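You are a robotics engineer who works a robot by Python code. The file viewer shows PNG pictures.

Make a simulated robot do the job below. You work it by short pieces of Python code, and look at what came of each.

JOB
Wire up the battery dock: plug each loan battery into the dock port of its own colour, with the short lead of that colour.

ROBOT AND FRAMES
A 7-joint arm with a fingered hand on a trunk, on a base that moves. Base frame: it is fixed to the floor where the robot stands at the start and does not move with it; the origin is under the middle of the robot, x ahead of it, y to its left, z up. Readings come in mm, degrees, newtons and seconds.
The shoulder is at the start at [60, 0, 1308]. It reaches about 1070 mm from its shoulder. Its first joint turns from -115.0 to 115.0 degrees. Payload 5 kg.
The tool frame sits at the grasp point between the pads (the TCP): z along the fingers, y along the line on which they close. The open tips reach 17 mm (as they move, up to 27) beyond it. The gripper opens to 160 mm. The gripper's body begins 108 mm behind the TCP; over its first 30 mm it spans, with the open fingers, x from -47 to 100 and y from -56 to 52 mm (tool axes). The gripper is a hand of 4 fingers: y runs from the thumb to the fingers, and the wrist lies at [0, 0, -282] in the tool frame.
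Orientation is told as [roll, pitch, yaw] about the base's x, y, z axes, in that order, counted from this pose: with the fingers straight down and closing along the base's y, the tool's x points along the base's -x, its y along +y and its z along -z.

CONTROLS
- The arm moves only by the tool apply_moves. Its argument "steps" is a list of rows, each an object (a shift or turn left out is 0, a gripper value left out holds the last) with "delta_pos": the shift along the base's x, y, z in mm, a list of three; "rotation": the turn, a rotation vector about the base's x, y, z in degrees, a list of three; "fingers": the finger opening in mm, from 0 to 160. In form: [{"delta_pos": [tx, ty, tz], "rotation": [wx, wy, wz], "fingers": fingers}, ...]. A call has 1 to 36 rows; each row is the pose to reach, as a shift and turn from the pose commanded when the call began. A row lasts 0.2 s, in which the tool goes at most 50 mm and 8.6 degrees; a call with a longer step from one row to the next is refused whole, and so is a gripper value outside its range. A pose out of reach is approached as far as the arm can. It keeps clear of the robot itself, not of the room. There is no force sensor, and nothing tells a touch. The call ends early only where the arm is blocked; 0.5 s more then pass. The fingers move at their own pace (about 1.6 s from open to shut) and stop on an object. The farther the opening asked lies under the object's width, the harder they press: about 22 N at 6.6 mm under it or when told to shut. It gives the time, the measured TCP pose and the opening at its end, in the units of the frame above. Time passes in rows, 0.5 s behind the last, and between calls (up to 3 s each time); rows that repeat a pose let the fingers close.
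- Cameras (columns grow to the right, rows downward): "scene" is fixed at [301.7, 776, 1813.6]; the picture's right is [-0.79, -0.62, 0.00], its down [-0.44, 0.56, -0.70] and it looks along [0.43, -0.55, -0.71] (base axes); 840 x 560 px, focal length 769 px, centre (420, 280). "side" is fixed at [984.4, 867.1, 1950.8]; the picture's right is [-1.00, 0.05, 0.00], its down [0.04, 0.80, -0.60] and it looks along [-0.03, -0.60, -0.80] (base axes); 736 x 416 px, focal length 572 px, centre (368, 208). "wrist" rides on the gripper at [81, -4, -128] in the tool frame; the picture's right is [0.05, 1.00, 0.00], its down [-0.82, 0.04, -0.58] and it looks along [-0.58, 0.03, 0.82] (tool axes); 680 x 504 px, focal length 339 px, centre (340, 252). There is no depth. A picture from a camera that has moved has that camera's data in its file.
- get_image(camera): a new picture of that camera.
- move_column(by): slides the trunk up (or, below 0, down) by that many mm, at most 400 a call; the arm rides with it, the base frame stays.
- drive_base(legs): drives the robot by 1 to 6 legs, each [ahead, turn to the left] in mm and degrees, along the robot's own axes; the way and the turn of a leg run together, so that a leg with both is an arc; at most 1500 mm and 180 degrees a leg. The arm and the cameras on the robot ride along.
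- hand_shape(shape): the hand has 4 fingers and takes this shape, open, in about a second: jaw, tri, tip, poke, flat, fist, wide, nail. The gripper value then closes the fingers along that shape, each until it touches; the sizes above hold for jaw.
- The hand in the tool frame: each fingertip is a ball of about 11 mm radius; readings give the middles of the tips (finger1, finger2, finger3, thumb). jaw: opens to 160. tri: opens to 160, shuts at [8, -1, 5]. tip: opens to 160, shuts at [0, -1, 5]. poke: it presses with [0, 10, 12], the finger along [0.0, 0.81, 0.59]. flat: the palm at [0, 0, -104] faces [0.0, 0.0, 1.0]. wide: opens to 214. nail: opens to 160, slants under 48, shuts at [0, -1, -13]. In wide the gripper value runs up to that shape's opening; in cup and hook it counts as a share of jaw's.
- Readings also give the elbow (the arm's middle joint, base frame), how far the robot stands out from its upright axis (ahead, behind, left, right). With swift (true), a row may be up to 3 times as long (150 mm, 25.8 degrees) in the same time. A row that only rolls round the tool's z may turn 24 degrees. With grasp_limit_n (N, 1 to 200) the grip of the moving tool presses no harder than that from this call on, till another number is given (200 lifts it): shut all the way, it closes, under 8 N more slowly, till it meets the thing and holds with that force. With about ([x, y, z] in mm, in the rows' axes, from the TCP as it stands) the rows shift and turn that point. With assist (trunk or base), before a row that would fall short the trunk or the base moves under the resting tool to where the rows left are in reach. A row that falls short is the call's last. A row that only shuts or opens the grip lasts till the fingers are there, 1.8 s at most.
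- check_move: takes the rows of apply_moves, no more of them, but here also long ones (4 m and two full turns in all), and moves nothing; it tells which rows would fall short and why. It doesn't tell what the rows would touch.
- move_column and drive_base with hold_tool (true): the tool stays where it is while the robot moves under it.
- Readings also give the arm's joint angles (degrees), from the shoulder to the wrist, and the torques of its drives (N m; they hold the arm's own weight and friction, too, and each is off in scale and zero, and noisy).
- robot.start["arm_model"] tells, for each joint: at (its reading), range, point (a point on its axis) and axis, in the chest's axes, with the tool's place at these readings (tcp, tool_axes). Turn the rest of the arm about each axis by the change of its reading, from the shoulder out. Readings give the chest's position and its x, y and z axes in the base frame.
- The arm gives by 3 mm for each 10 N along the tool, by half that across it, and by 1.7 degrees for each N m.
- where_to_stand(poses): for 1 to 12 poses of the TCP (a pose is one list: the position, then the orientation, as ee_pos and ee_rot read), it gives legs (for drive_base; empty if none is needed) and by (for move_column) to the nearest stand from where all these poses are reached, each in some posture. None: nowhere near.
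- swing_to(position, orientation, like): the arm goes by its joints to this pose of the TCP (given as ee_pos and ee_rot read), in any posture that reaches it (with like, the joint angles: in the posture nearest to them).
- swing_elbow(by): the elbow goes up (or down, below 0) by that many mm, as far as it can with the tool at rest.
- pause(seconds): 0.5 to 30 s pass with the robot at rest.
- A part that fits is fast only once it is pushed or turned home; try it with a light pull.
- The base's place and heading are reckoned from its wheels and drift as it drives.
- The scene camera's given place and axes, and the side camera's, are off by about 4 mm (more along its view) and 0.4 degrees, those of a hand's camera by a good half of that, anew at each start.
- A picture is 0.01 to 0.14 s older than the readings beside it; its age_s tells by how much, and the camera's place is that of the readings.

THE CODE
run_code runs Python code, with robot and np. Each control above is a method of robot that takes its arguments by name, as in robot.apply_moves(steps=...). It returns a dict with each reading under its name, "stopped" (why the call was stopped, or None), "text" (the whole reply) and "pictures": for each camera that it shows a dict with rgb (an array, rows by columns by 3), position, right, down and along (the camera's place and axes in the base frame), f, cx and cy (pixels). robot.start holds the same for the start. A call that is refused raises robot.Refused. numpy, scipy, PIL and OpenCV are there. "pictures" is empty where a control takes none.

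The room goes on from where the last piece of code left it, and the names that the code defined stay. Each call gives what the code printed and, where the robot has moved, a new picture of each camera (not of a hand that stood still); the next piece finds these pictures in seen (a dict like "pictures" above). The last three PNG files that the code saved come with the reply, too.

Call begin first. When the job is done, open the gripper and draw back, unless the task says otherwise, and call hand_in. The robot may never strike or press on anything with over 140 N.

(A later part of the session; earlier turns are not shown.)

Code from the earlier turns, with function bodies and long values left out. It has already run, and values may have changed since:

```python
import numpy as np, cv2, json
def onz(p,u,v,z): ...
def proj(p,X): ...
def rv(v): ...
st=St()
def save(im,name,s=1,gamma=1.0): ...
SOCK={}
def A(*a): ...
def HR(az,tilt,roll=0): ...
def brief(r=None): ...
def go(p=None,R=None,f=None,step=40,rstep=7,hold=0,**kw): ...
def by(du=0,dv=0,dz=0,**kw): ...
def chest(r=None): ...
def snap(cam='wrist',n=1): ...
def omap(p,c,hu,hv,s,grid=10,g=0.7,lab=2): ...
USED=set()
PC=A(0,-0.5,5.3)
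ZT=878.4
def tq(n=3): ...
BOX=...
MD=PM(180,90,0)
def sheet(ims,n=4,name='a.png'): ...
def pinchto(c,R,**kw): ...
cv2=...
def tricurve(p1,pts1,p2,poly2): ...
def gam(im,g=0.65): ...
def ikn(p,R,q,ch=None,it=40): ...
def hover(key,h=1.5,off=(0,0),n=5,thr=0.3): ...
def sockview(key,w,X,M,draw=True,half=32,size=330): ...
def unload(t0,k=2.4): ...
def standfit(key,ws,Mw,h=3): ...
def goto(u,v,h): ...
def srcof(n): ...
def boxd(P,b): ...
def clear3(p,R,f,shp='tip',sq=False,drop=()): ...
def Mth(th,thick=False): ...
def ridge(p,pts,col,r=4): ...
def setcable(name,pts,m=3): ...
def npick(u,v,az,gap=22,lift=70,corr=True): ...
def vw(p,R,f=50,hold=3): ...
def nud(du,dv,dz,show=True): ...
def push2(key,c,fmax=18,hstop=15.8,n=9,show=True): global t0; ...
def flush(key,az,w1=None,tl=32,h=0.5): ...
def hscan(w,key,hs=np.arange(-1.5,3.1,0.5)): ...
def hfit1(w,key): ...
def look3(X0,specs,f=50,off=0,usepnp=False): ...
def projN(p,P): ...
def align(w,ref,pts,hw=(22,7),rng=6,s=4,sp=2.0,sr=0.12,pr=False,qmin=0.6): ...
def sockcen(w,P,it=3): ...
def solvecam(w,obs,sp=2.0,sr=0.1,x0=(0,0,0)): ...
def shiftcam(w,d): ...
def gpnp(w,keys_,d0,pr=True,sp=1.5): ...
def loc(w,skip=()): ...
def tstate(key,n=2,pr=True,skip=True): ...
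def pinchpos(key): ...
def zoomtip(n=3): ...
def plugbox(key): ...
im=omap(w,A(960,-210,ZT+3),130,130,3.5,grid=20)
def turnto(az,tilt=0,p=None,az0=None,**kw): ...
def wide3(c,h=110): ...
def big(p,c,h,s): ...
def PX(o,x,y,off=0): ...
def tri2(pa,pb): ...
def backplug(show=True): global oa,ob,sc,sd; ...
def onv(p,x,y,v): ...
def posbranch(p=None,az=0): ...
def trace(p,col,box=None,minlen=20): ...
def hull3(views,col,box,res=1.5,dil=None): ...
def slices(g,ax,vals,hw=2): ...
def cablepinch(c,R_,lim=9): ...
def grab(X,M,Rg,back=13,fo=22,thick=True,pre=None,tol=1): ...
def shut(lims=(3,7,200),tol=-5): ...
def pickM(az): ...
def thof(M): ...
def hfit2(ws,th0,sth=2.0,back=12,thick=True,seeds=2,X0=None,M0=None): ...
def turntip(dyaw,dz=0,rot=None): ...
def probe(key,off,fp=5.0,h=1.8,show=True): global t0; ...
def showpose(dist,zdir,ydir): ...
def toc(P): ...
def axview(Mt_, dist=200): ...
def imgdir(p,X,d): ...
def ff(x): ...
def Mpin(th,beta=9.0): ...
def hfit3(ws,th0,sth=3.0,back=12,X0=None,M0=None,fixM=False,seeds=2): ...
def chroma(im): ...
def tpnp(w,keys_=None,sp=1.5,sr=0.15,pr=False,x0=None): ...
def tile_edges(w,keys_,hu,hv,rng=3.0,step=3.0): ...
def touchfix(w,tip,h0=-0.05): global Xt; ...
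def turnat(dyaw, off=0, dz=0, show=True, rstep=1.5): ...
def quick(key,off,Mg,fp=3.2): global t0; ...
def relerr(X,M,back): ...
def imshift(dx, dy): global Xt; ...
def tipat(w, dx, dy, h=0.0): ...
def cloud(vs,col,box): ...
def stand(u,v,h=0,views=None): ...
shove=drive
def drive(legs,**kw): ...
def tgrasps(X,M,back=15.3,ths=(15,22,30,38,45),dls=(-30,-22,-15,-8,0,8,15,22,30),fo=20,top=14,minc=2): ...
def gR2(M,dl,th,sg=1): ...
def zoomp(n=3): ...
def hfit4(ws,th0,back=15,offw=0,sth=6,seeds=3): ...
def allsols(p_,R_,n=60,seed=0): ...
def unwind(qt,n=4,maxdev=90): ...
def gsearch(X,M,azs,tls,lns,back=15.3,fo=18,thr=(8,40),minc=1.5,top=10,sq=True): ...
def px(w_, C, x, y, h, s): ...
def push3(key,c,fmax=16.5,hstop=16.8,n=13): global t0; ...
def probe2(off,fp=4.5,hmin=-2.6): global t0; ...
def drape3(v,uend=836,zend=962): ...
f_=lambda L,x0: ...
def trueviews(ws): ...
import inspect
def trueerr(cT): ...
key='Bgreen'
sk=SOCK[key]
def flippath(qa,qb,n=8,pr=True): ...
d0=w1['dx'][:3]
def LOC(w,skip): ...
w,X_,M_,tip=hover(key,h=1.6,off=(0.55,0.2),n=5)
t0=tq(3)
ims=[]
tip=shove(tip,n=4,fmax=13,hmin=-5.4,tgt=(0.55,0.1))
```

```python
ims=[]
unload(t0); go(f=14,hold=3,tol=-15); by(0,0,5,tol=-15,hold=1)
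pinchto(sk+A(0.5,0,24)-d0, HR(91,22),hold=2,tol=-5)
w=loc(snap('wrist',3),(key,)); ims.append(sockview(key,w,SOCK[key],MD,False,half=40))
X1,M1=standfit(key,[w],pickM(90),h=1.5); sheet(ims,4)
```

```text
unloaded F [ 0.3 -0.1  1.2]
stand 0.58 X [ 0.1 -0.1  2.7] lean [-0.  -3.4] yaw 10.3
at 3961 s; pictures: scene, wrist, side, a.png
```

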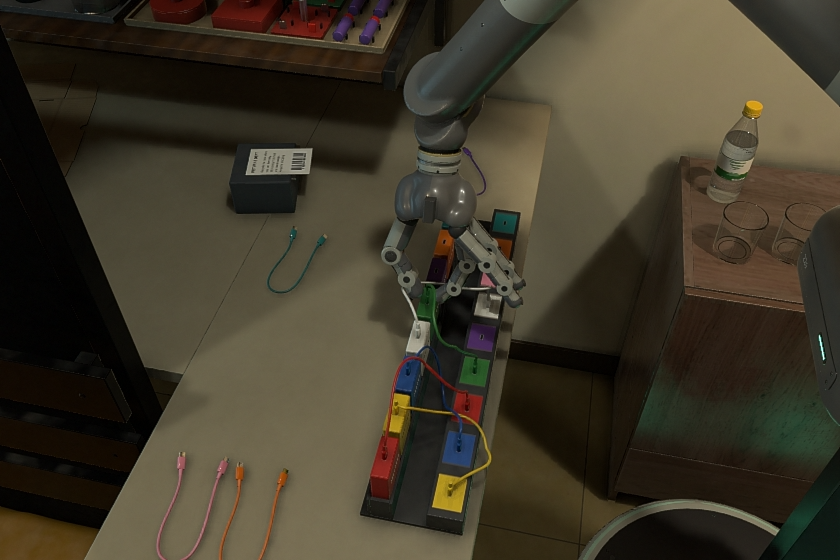

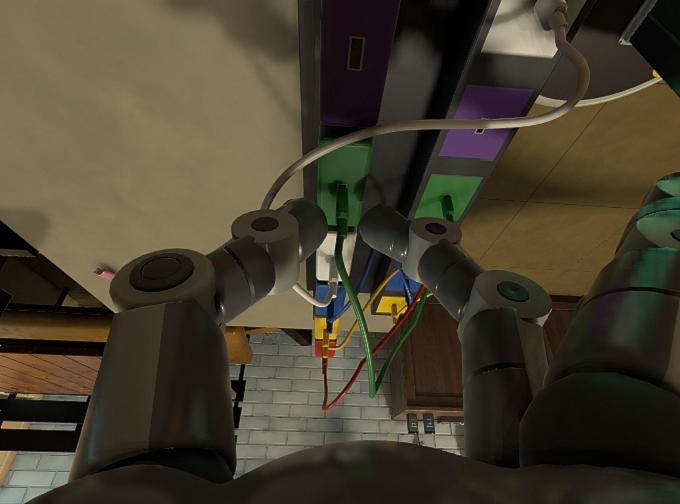

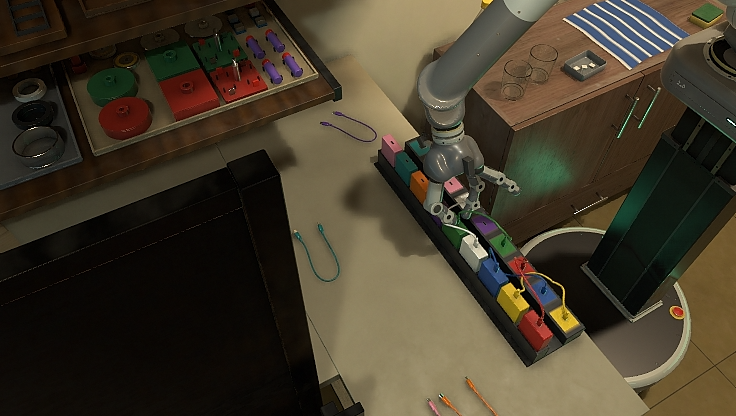

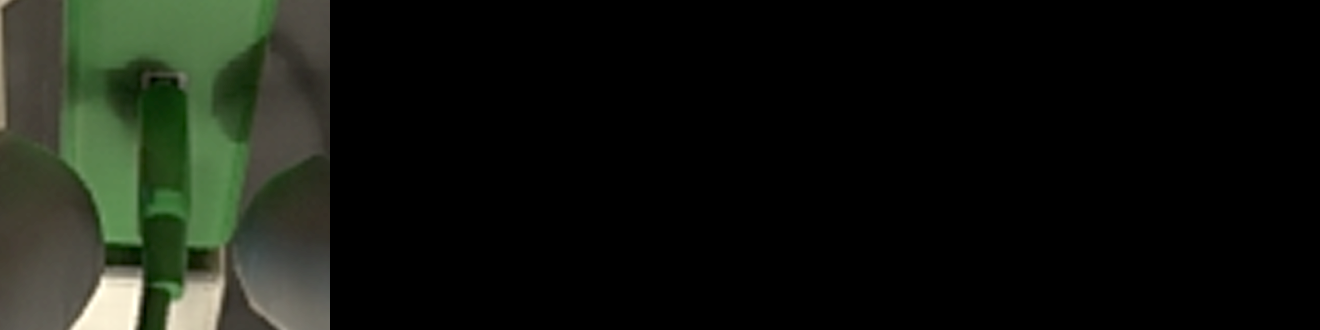

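```python
ims=[]
w=push3(key,A(0.4,0,22.8),hstop=16.3); sheet(ims,4)
```

```text
pinch [ 0.24  0.08 23.88]
shut [ 0.4  0.3 23.1] 0.0
 F [-0.6  0.6  4. ] pinch [ 0.7 -0.3 22.3] 0.0
 F [-0.1  0.8  8.1] pinch [ 1.4 -0.3 21.9] 0.0
 F [0.4 0.7 8.9] pinch [ 0.8 -0.4 21.6] 0.0
 F [0.6 0.3 9.1] pinch [ 0.7  0.2 20.9] 0.0
 F [ 0.5  0.4 12. ] pinch [ 1.  -0.3 20.1] 0.0
 F [ 1.2  0.2 14.8] pinch [ 0.3 -0.4 20.2] 0.0
 F [ 0.6  0.2 17.2] pinch [ 0.7 -0.2 19.9] 0.0
unloaded F [ 0.8 -0.2 -0. ]
stand 0.58 X [-0.2  0.   0.4] lean [ 1.6 -5. ] yaw -0.8
at 3988 s; pictures: scene, wrist, side, a.png
```

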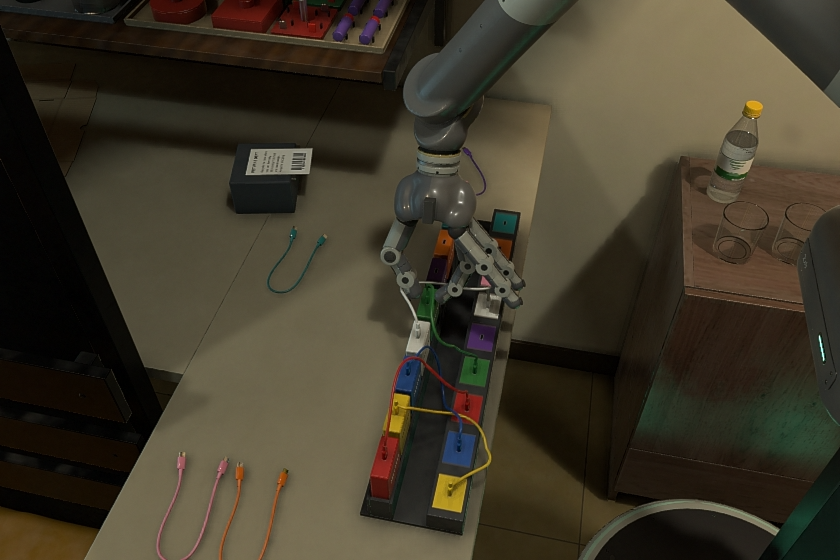

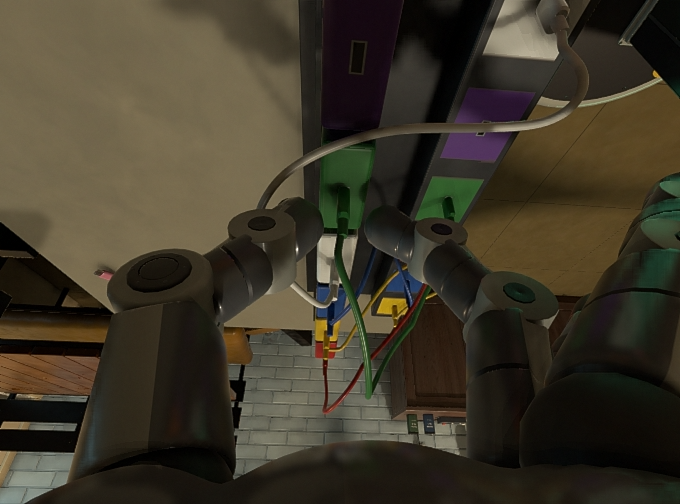

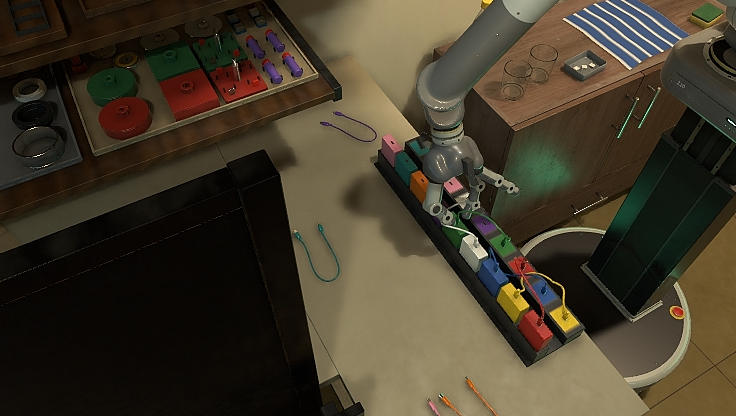

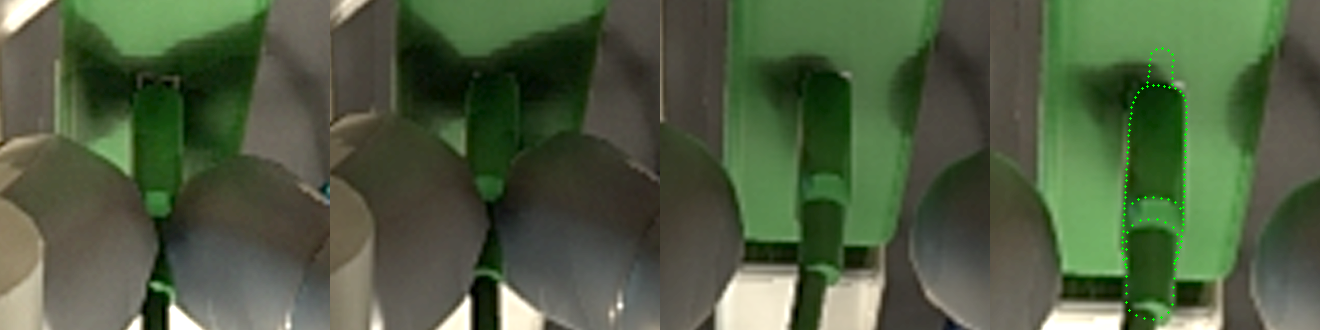

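```python
USED.add(key); plugbox(key); LOC=None
by(0,-22,40,step=10,tol=-5); by(-10,-25,70,step=20,tol=-5,hold=2); brief()
wa=snap('wrist',3); save(gam(wa['rgb']),'w.png')
```

```text
t 3991.0 at [ 757.  -231.  1113.5] err [-0.1 -2.1 -1. ] rerr [-0.1  0.3  0.3] gap 19.8 q [  23   42   -4   93 -135  -68  -24] elb [ 490. -194. 1624.]
at 3991 s; pictures: scene, wrist, side, w.png
```

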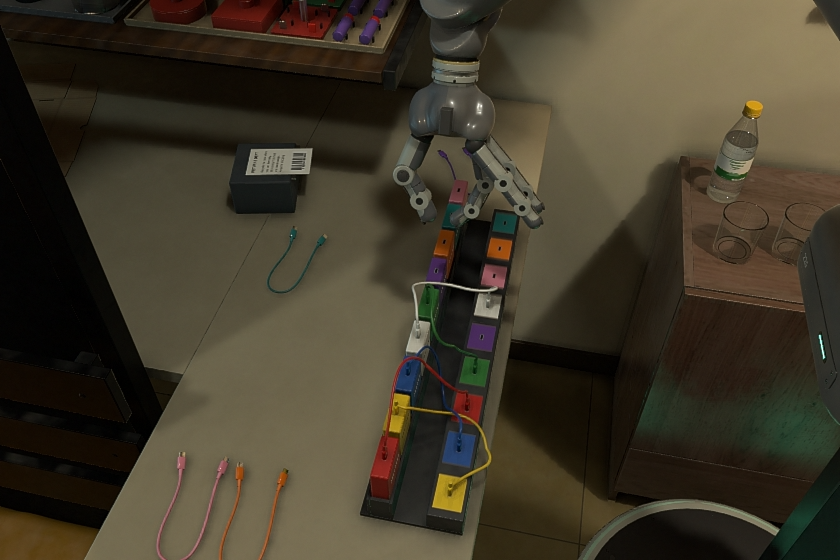

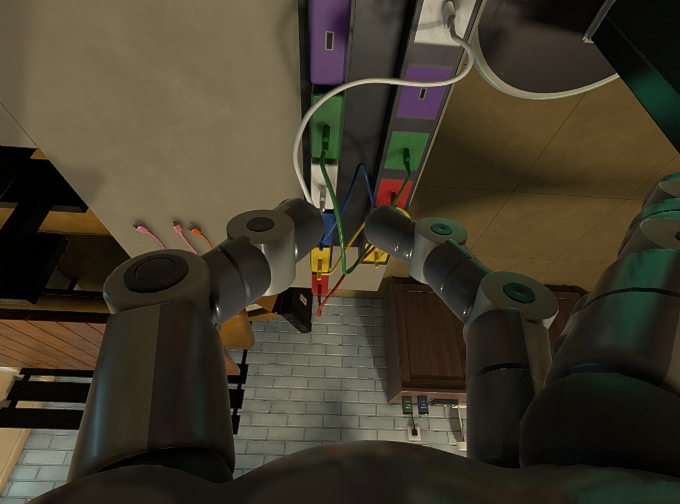

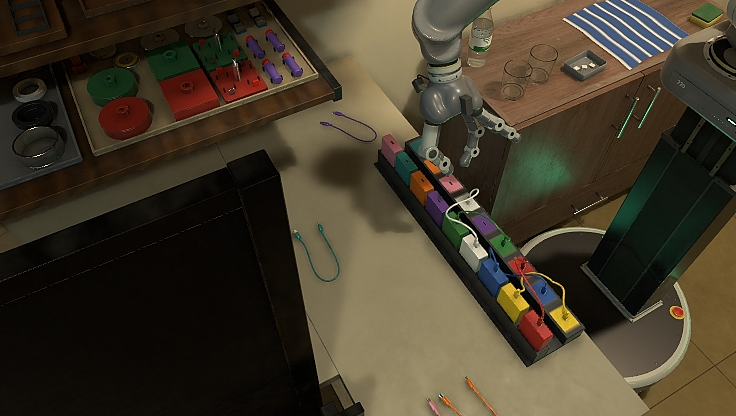

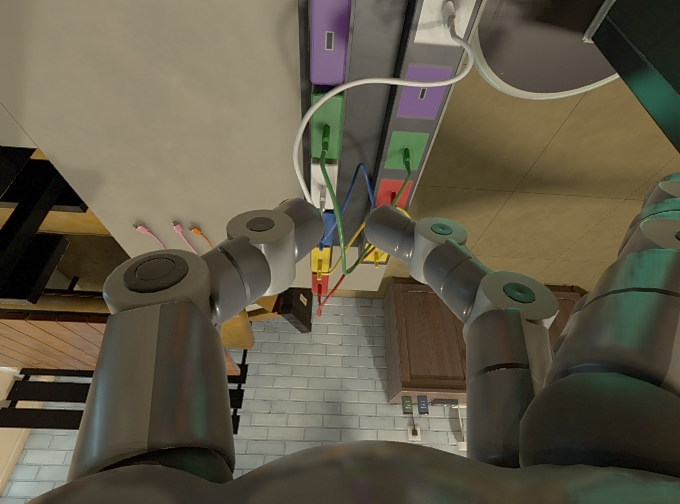

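```python
go(A(690,-260,1140),HR(45,25),step=25); go(A(620,-230,1120),HR(0,25),f=80,step=25,hold=3); brief()
wb=snap('wrist',3)
wa=trueviews([wa])[0]; wb=trueviews([wb])[0]
save(cv2.resize(gam(wb['rgb'])[60:400,200:600],None,fx=2.5,fy=2.5,interpolation=cv2.INTER_CUBIC),'b.png')
save(cv2.resize(gam(wa['rgb'])[0:330,250:500],None,fx=3,fy=3,interpolation=cv2.INTER_CUBIC),'a.png')
```

```text
t 3994.8 at [ 619.3 -230.9 1119.1] err [-0.7 -0.9 -0.9] rerr [ 0.1 -0.3  0. ] gap 79.2 q [ 27  15  -2 144 -79 -14 -30] elb [ 350. -149. 1727.] 
tpnp [ 3.88 -2.03  0.18  0.05 -0.04  0.13] 166 rms 0.14
tpnp [ 3.1  -1.59  0.09 -0.16 -0.03 -0.05] 374 rms 0.15
at 3995 s; pictures: scene, wrist, side, b.png, a.png
```

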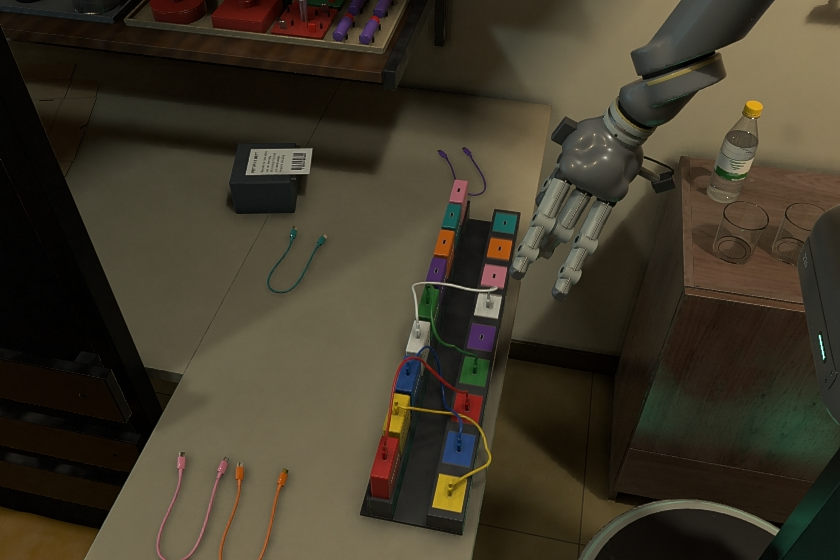

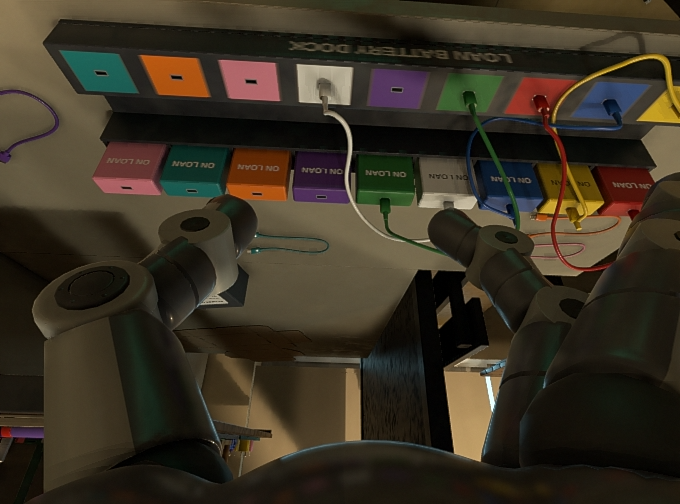

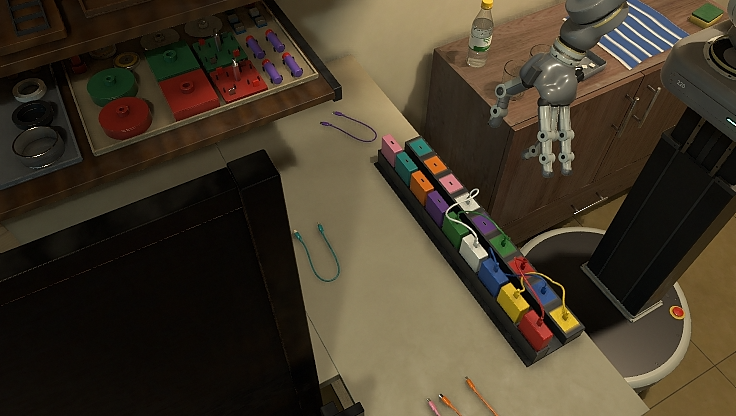

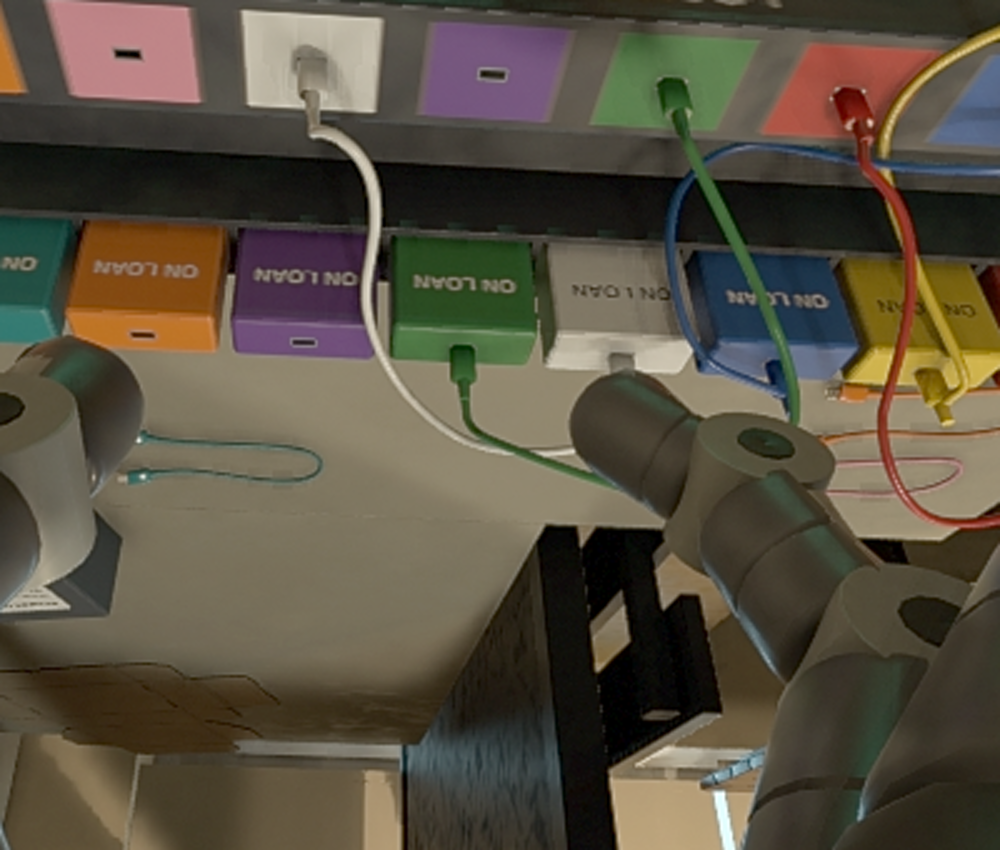

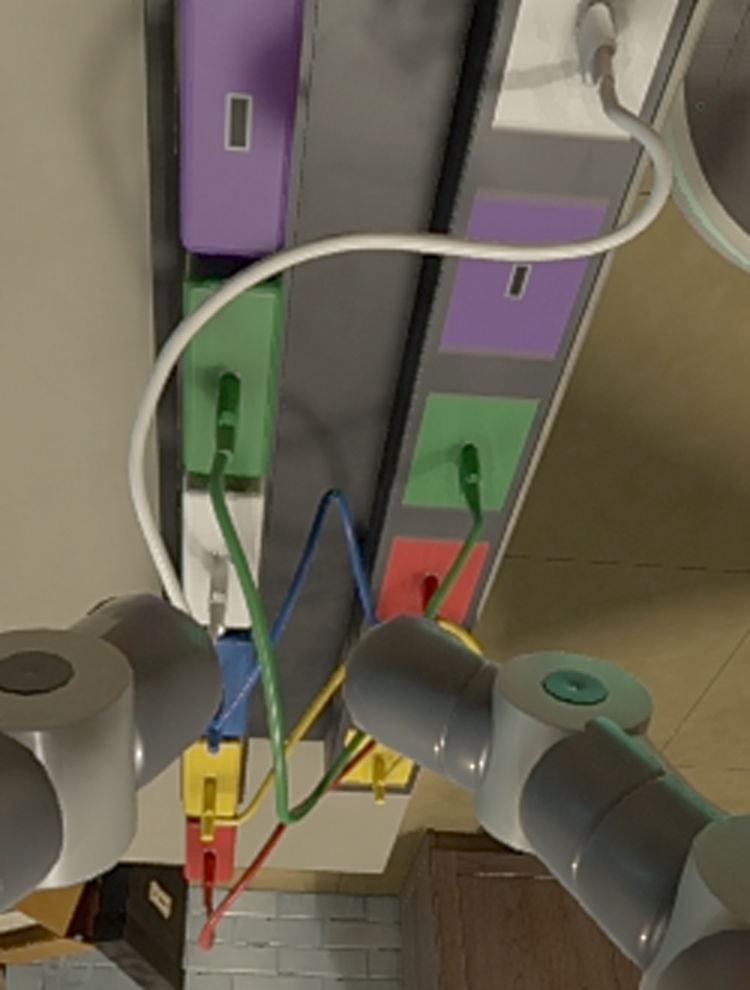

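```python
fb=lambda L:[(200+x/2.5,60+y/2.5) for x,y in L]; fa=lambda L:[(250+x/3,y/3) for x,y in L]
Wp=tricurve(wa,fa([(625,120),(662,165),(630,235),(560,253),(450,248),(350,243),(270,268),(200,320),(150,400),(137,470),(160,560)]),wb,fb([(312,110),(315,130),(340,138),(365,165),(374,210),(366,290),(385,365),(425,415),(490,448),(560,450),(600,435)]))
G1=tricurve(wa,fa([(218,490),(250,590),(266,670)]),wb,fb([(465,400),(470,425),(520,452),(610,485),(680,505)]))
G2=tricurve(wa,fa([(478,520),(430,615),(360,740),(310,800)]),wb,fb([(683,130),(720,215),(765,310),(793,390),(795,420),(780,480)]))
```

```text
(458.33333333333337, 40.0) [ 685.7 -245.2  955.8] 0.04
(470.66666666666663, 55.0) [ 678.  -241.7  967.3] 0.02
(460.0, 78.33333333333333) [ 682.  -229.5  974.6] 0.14
(436.66666666666663, 84.33333333333333) [ 697.2 -224.8  976.1] 0.05
(400.0, 82.66666666666667) [ 722.9 -224.1  976.2] 0.05
(366.6666666666667, 81.0) [ 746.1 -223.   975.7] 0.08
(340.0, 89.33333333333333) [ 764.3 -217.8  979.5] 0.06
(316.6666666666667, 106.66666666666667) [ 780.  -209.   988.3] 0.12
(300.0, 133.33333333333334) [ 791.3 -194.   999.1] 0.03
(295.6666666666667, 156.66666666666666) [ 794.4 -178.1 1005.7] 0.15
(303.3333333333333, 186.66666666666666) [ 788.6 -155.6 1014.7] 0.06
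(322.6666666666667, 163.33333333333334) [ 773.9 -180.3 1013.7] 0.01
(333.3333333333333, 196.66666666666666) [ 764.7 -164.1 1031.1] 0.06
(338.6666666666667, 223.33333333333334) [ 759.3 -146.3 1042.1] 0.01
(409.33333333333337, 173.33333333333334) [ 687.4 -115.4  949.4] 0.03
(393.33333333333337, 205.0) [702.6 -99.6 978.9] 0.04
(370.0, 246.66666666666666) [ 724.3  -78.7 1016.6] 0.0
(353.3333333333333, 266.6666666666667) [ 740.5  -73.9 1037.7] 0.04
at 3995 s; pictures: none, as the robot has not moved
```

```python
setcable('archW',np.vstack([[687.95,-247.7,917.4],[687.95,-247.7,945],Wp,[775,-128,1018],[772,-115.3,1004],[772,-115.3,978]]))
setcable('archG',np.vstack([[772,-181.5,978],[772,-181.5,1004],G1,[755,-115,1052],[748,-88,1050],G2[::-1],[687.95,-115.3,917.4]]),m=4)
arch=[k for k in BOX if k.startswith('archW')]
for n in ('goto','stand','reloc','basepos','drive'):
    try: print(srcof(n))
    except Exception as e: print(n,e)
go(A(600,-220,1180),HR(0,0),f=30,step=30); brief()
```

```text
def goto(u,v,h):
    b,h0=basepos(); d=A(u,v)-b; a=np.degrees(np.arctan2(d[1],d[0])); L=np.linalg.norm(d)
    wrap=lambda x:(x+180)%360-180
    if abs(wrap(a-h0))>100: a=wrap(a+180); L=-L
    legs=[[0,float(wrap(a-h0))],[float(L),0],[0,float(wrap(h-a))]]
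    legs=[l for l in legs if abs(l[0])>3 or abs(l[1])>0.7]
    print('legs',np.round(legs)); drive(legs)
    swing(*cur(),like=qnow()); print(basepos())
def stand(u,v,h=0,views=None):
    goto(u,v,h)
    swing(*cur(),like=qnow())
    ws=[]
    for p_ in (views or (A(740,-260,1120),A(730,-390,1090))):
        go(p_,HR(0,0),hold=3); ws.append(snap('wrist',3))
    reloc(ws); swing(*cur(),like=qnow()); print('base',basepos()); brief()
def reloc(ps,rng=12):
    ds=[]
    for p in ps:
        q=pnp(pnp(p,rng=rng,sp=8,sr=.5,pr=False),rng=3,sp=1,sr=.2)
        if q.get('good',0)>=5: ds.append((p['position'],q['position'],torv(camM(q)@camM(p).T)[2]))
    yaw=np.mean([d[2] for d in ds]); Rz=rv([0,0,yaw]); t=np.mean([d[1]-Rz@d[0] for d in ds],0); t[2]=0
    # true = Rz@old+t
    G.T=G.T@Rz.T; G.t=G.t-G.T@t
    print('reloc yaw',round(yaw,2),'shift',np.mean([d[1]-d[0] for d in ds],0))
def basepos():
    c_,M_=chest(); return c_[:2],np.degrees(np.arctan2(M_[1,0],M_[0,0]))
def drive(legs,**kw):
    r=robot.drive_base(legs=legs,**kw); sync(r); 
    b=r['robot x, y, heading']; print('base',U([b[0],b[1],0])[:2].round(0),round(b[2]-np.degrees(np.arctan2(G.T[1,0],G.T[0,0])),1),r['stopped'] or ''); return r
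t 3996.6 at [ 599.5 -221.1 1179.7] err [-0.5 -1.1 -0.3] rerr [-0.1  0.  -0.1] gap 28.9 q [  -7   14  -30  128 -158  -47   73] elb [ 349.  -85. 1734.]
at 3997 s; pictures: scene, wrist, side
```

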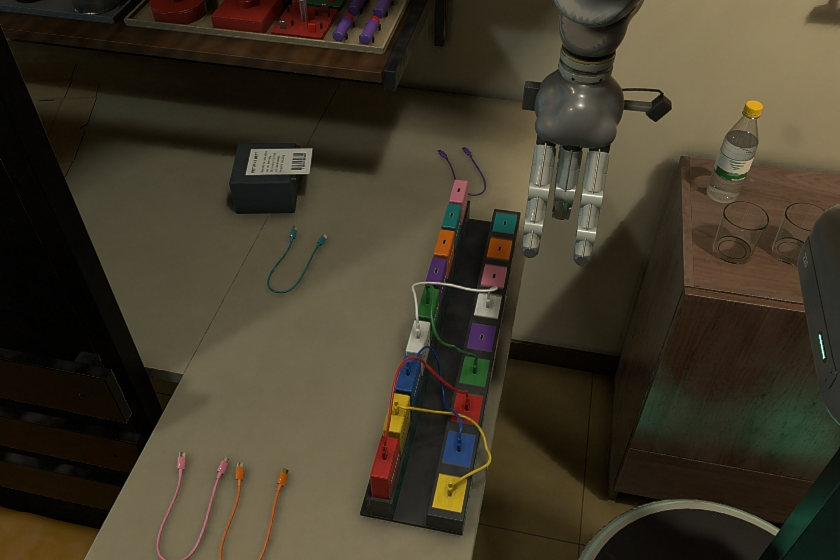

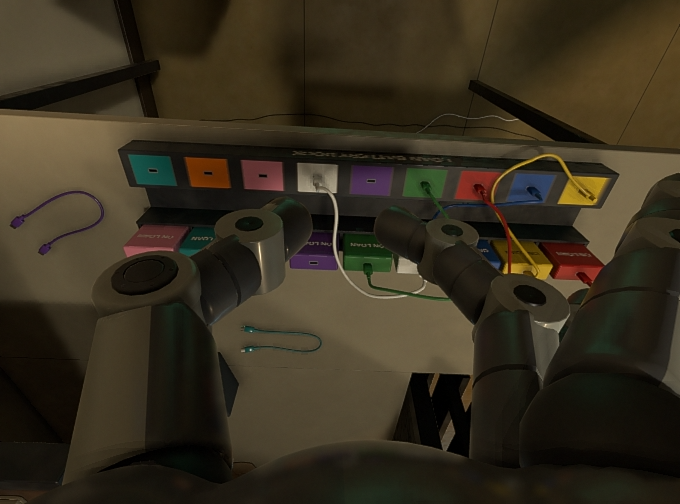

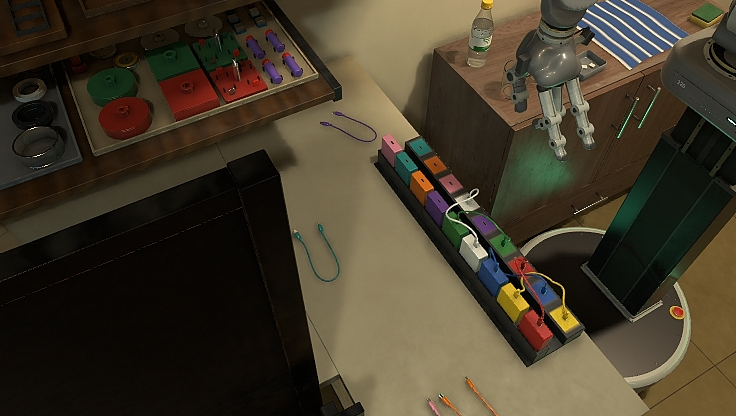

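```python
posbranch(A(640,-200,1150)); 
for bu,bv in ((320,-110),(365,-110),(420,-115)):
    ch=(A(bu,bv,chest()[0][2]),np.eye(3))
    for p_ in (A(760,-700,880),A(760,-700,1000),A(740,-640,1250)):
        q,e=ikn(p_,HR(-90,0),[60,60,0,80,0,60,-60],ch=ch); print(bu,p_,np.round(q),round(e,3))
```

```text
posbranch tilt 25 dev 25 [  22.   11.    0.  143. -107.  -11.    2.] [  61.   14.   41.  143.    8.    4. -123.]
path: hand (123.6, 'f2nail', 'archG6', np.float64(0.77)) arm (326.8, 18, 'shelf') dev 26
t 3999.2 at [ 641.5 -200.4 1150.5] err [ 1.5 -0.4  0.5] rerr [-0.1  0.1  0.1] gap 29.7 q [  18   10   -4  143 -107  -12    3] elb [ 326. -118. 1737.] 
path: hand (119.8, 'f3', 'archG7', np.float64(0.62)) arm (369.4, 18, 'archG6') dev 26
t 4003.1 at [ 640.2 -201.1 1150.2] err [ 0.2 -1.1  0.2] rerr [-0.2  0.3 -0.1] gap 29.7 q [  61   14   42  143   -2    4 -112] elb [ 305. -175. 1736.] 
320 [ 760. -700.  880.] [ 56.  79.  -2.  54. -12.  55. -73.] 0.0
320 [ 760. -700. 1000.] [ 56.  65.  -2.  63. -14.  61. -75.] 0.0
320 [ 740. -640. 1250.] [ 55.  37.  -2.  76. -21.  79. -79.] 0.0
365 [ 760. -700.  880.] [ 60.  75.  -2.  62. -11.  49. -75.] 0.0
365 [ 760. -700. 1000.] [ 60.  62.  -1.  70. -13.  56. -76.] 0.0
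365 [ 740. -640. 1250.] [ 58.  33.  -2.  83. -20.  76. -81.] 0.0
420 [ 760. -700.  880.] [ 64.  72.  -1.  71.  -9.  43. -77.] 0.0
420 [ 760. -700. 1000.] [ 64.  58.  -1.  78. -12.  51. -79.] 0.0
420 [ 740. -640. 1250.] [ 62.  29.  -2.  90. -19.  72. -85.] 0.0
at 4003 s; pictures: scene, wrist, side
```

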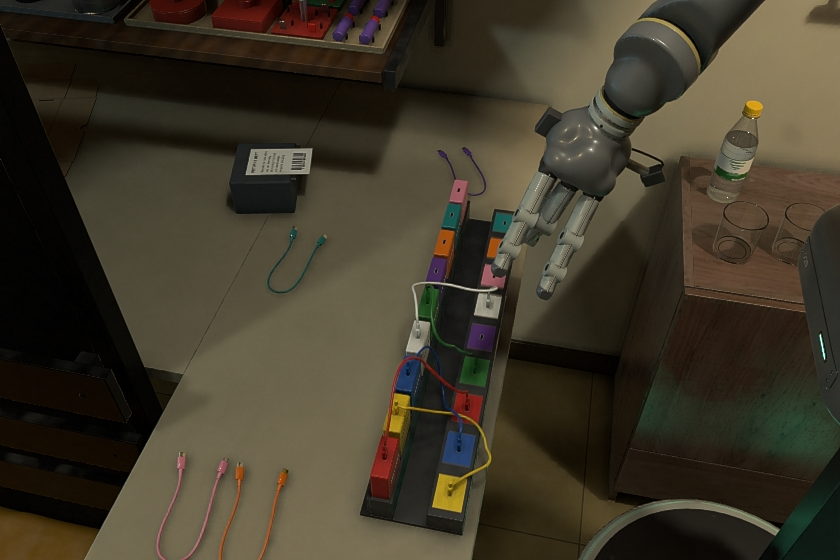

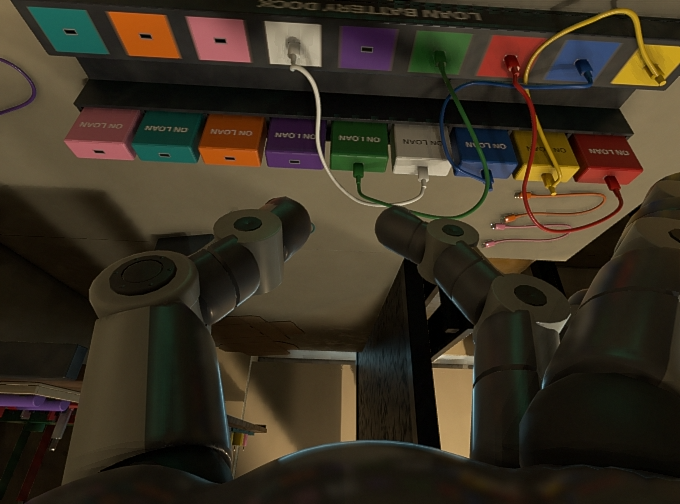

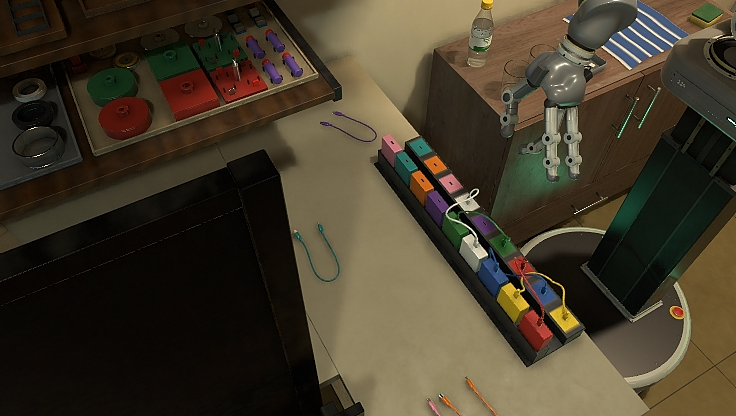

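```python
go(A(640,-240,1170),HR(0,0),step=25); brief()
stand(320,-100,0)
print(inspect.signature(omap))
go(A(740,-520,1080),HR(-45,0),f=60,step=30); go(A(765,-660,1010),HR(-90,0),step=30,hold=3); brief()
w=snap('wrist',3); wq=w
im=omap(w,(780,-660),90,130,4); save(gam(im),'a.png')
```

```text
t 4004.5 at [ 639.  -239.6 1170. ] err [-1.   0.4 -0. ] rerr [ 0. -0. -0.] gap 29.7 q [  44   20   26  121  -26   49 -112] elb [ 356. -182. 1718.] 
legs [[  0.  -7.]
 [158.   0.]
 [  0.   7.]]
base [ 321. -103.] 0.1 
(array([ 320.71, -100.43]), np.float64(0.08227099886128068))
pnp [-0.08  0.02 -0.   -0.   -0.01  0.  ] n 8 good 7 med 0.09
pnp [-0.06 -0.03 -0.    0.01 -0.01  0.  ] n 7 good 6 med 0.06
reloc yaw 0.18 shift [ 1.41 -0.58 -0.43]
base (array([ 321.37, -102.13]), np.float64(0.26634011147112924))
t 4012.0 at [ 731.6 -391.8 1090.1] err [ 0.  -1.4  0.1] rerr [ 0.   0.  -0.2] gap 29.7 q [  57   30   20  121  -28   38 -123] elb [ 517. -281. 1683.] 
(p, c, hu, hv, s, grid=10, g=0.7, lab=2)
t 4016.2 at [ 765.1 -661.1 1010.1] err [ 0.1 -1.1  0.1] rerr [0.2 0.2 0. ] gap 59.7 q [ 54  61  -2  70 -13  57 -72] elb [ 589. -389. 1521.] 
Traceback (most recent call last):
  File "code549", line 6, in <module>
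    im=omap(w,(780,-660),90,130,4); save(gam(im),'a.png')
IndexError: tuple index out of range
at 4016 s; pictures: scene, wrist, side
```

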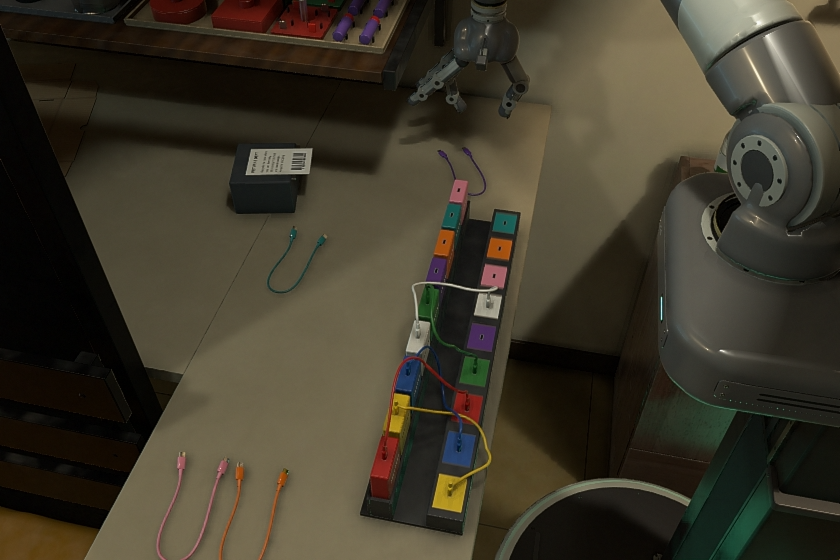

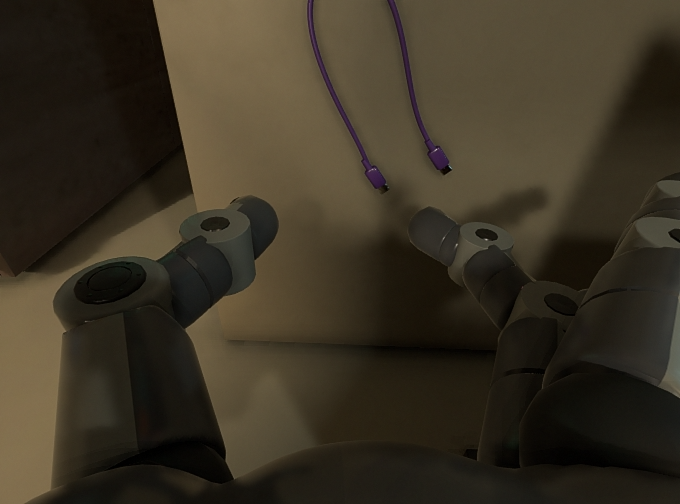

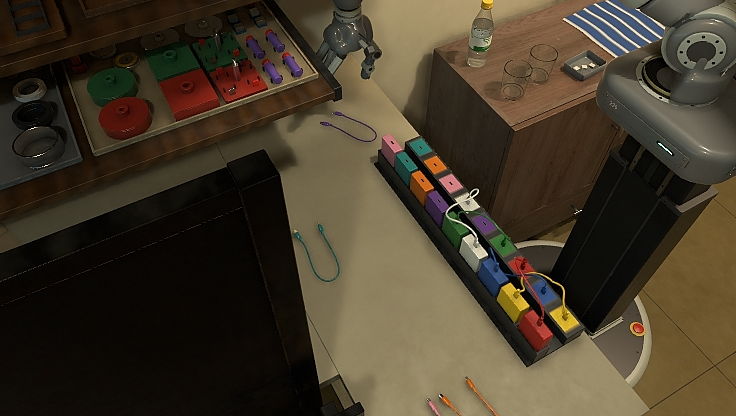

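```python
im=omap(wq,A(800,-690,ZT+3),60,60,7); save(im,'a.png')
for xy in ((369,168),(380,184),(386,190),(433,151),(443,166),(447,172)): print(xy,np.round(onz(wq,*xy,ZT+3),1))
```

```text
(369, 168) [ 784.4 -679.1  881.4]
(380, 184) [ 794.6 -692.1  881.4]
(386, 190) [ 800.2 -697.1  881.4]
(433, 151) [ 832.  -663.1  881.4]
(443, 166) [ 842.3 -674.5  881.4]
(447, 172) [ 846.6 -679.2  881.4]
at 4016 s; pictures: a.png
```

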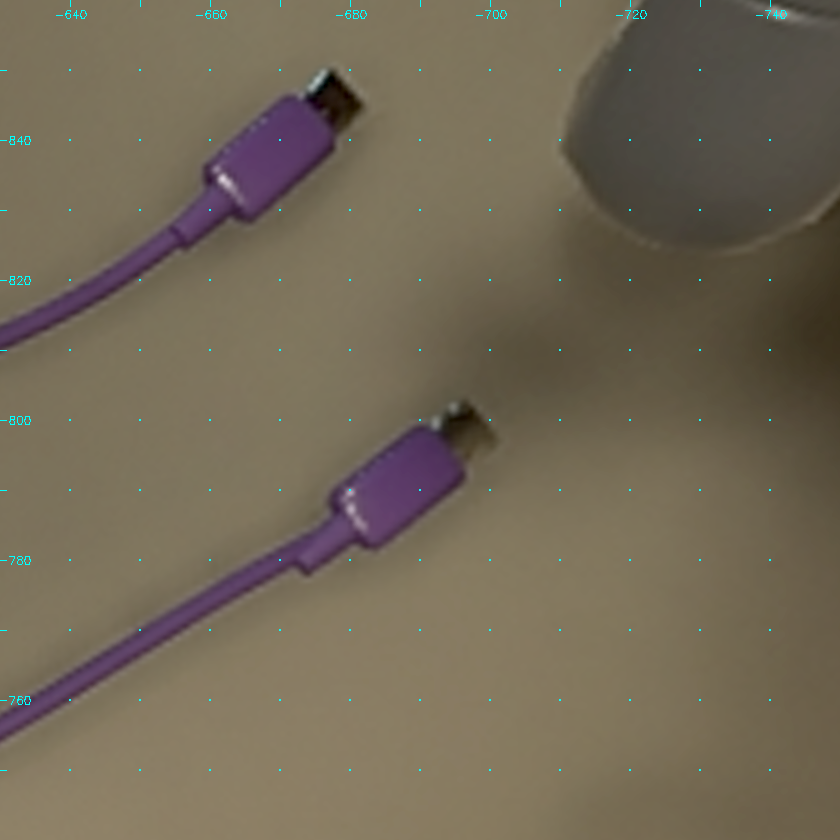

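```python
ims=[]
turnto(-50,0,p=A(790,-687,980)); npick(790.4,-686.9,-50,corr=False); sheet(ims,2); brief()
```

```text
every row is in reach
down z -1.3 F [-0.2  0.4  3.2]
gap 5.0
gap 3.0
t 4035.6 at [ 790.1 -686.2  948.9] err [-1.2 -0.1  1.2] rerr [0.2 0.1 0. ] gap 3.0 q [  58   73    5   56  -23   61 -108] elb [ 589. -420. 1441.]
at 4036 s; pictures: scene, wrist, side, a.png
```

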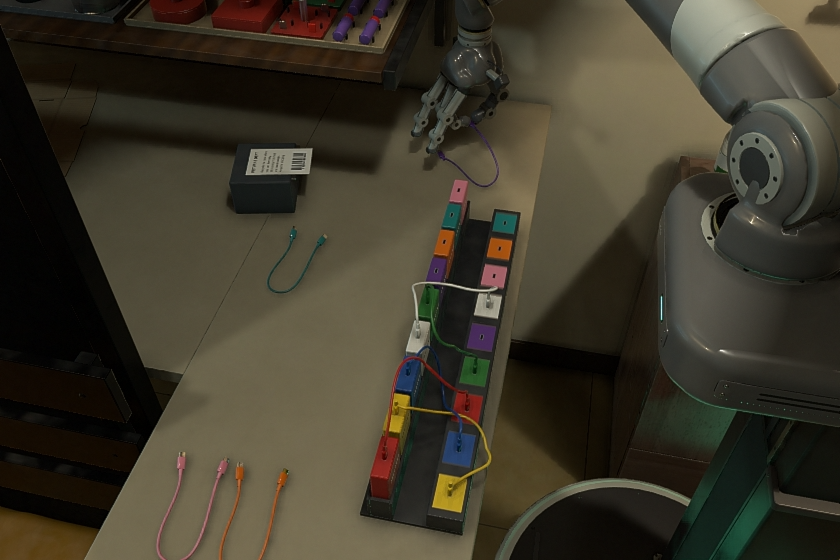

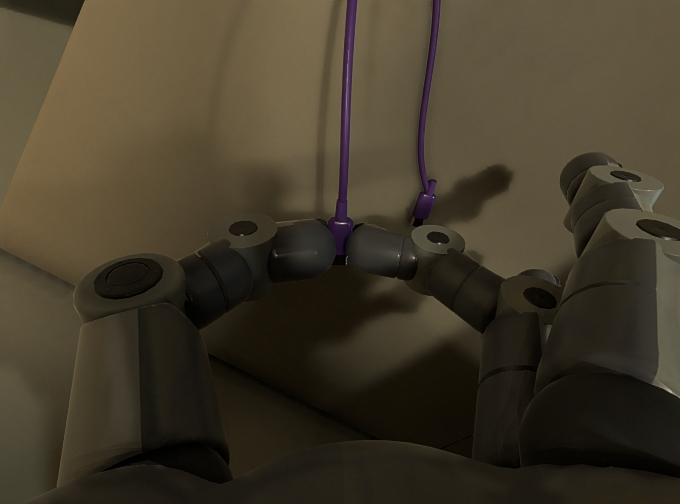

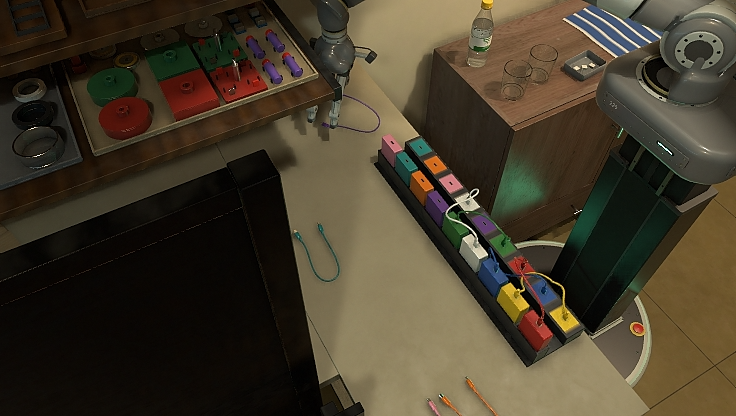

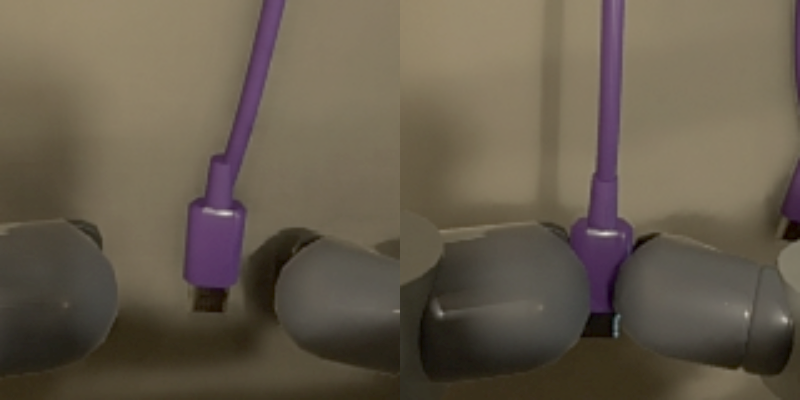

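```python
go(A(765,-660,1080),HR(-35,0),step=20); go(A(745,-620,1220),HR(-15,0),step=20); go(A(745,-540,1300),HR(0,0),step=20); go(A(770,-400,1310),HR(0,0),step=25,hold=2); brief()
goto(168,-80,0); brief()
v=-380
drape3(v)
w=snap('wrist',2); save(gam(w['rgb']),'w.png')
```

```text
t 4043.9 at [ 769.2 -398.4 1310.7] err [-0.8  1.6  0.7] rerr [ 0.2 -0.1 -0.2] gap 2.4 q [  57   13   22  105  -26   74 -144] elb [ 465. -197. 1732.] 
legs [[   0.   -8.]
 [-153.    0.]
 [   0.    8.]]
base [166. -78.] 0.0 
(array([168.43, -81.48]), np.float64(0.030589433470193925))
t 4047.6 at [ 613.8 -380.5 1309.4] err [-0.4 -0.4  0.1] rerr [-0.  -0.1 -0.1] gap 2.8 q [  57   13   22  105  -26   74 -143] elb [ 305. -177. 1734.] 
pnp [-0.11  0.09 -0.09 -0.01 -0.02 -0.01] n 5 good 5 med 0.07
pnp [-0.11  0.03 -0.09 -0.01 -0.03 -0.  ] n 5 good 4 med 0.07
reloc yaw -0.11 shift [ 0.54  1.03 -2.08]
t 4061.4 at [ 834.9 -380.7  990.1] err [-1.1 -0.7  0.1] rerr [-0.   0.1  0. ] gap 2.8 q [  34   64   14   70  -32   57 -122] elb [ 532. -277. 1503.]
at 4061 s; pictures: scene, wrist, side, w.png
```

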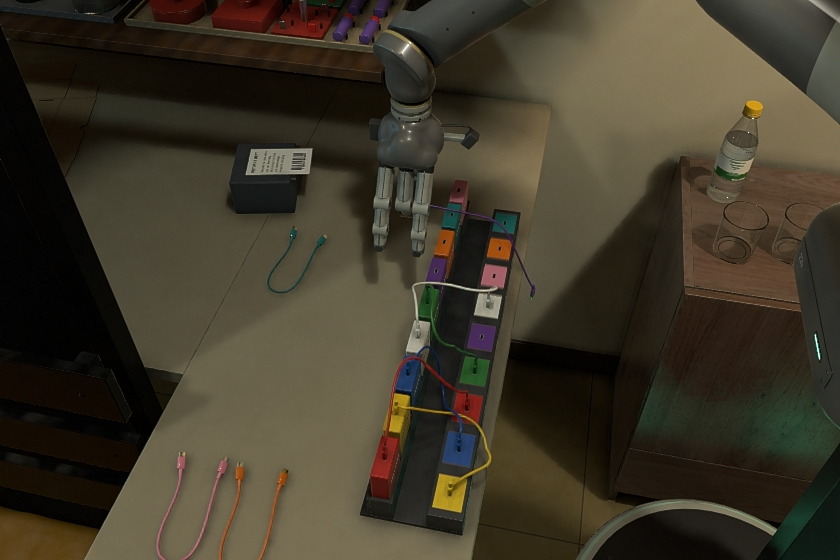

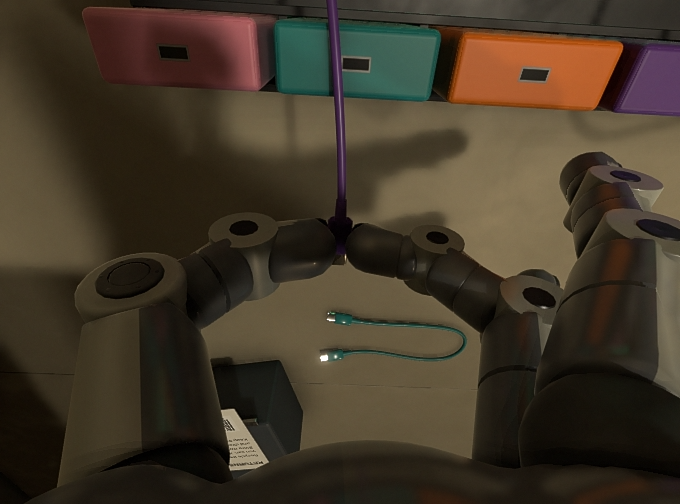

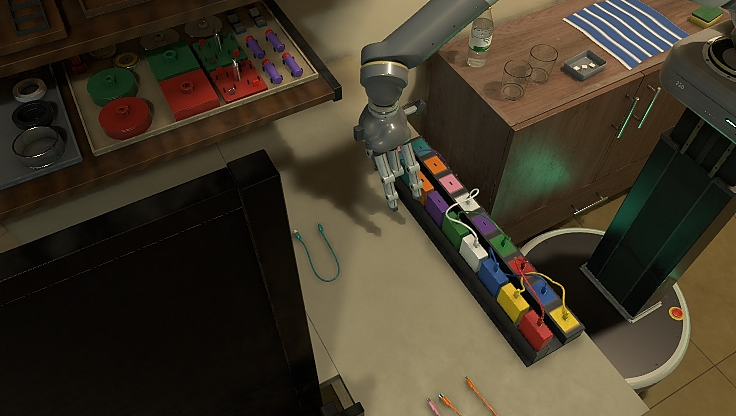

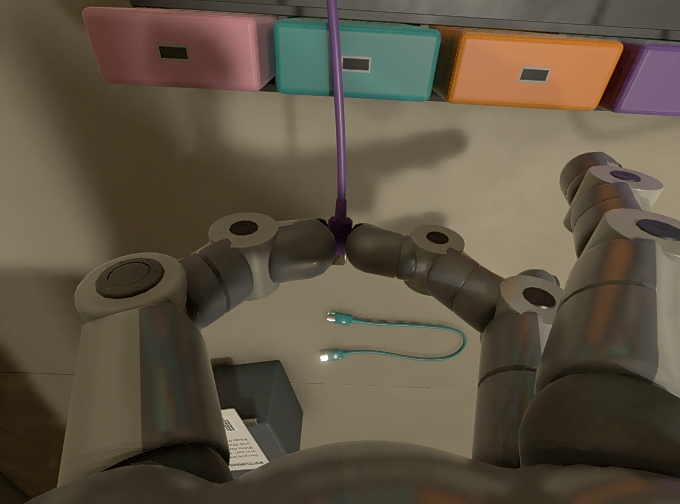

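```python
def two(c1=(515,265),c2=(440,160)):
    s=snap('scene',3); d=snap('side',3)
    a=cv2.resize(gam(s['rgb'])[c1[1]-70:c1[1]+70,c1[0]-70:c1[0]+70],(560,560),interpolation=cv2.INTER_CUBIC)
    b=cv2.resize(gam(d['rgb'])[c2[1]-70:c2[1]+70,c2[0]-70:c2[0]+70],(560,560),interpolation=cv2.INTER_CUBIC)
    return s,d,np.hstack([a,b])
s0,d0_,im0=two()
go(A(845,v,955),HR(0,-8),step=10); go(A(846,v,925),HR(0,-8),step=8,hold=3)
s,d_,im=two(); save(np.vstack([im0,im]),'a.png')
print(np.round(proj(s,A(642,-374,885))),np.round(proj(d_,A(642,-374,885))))
```

```text
[525. 269.] [451. 168.]
at 4065 s; pictures: scene, wrist, side, a.png
```

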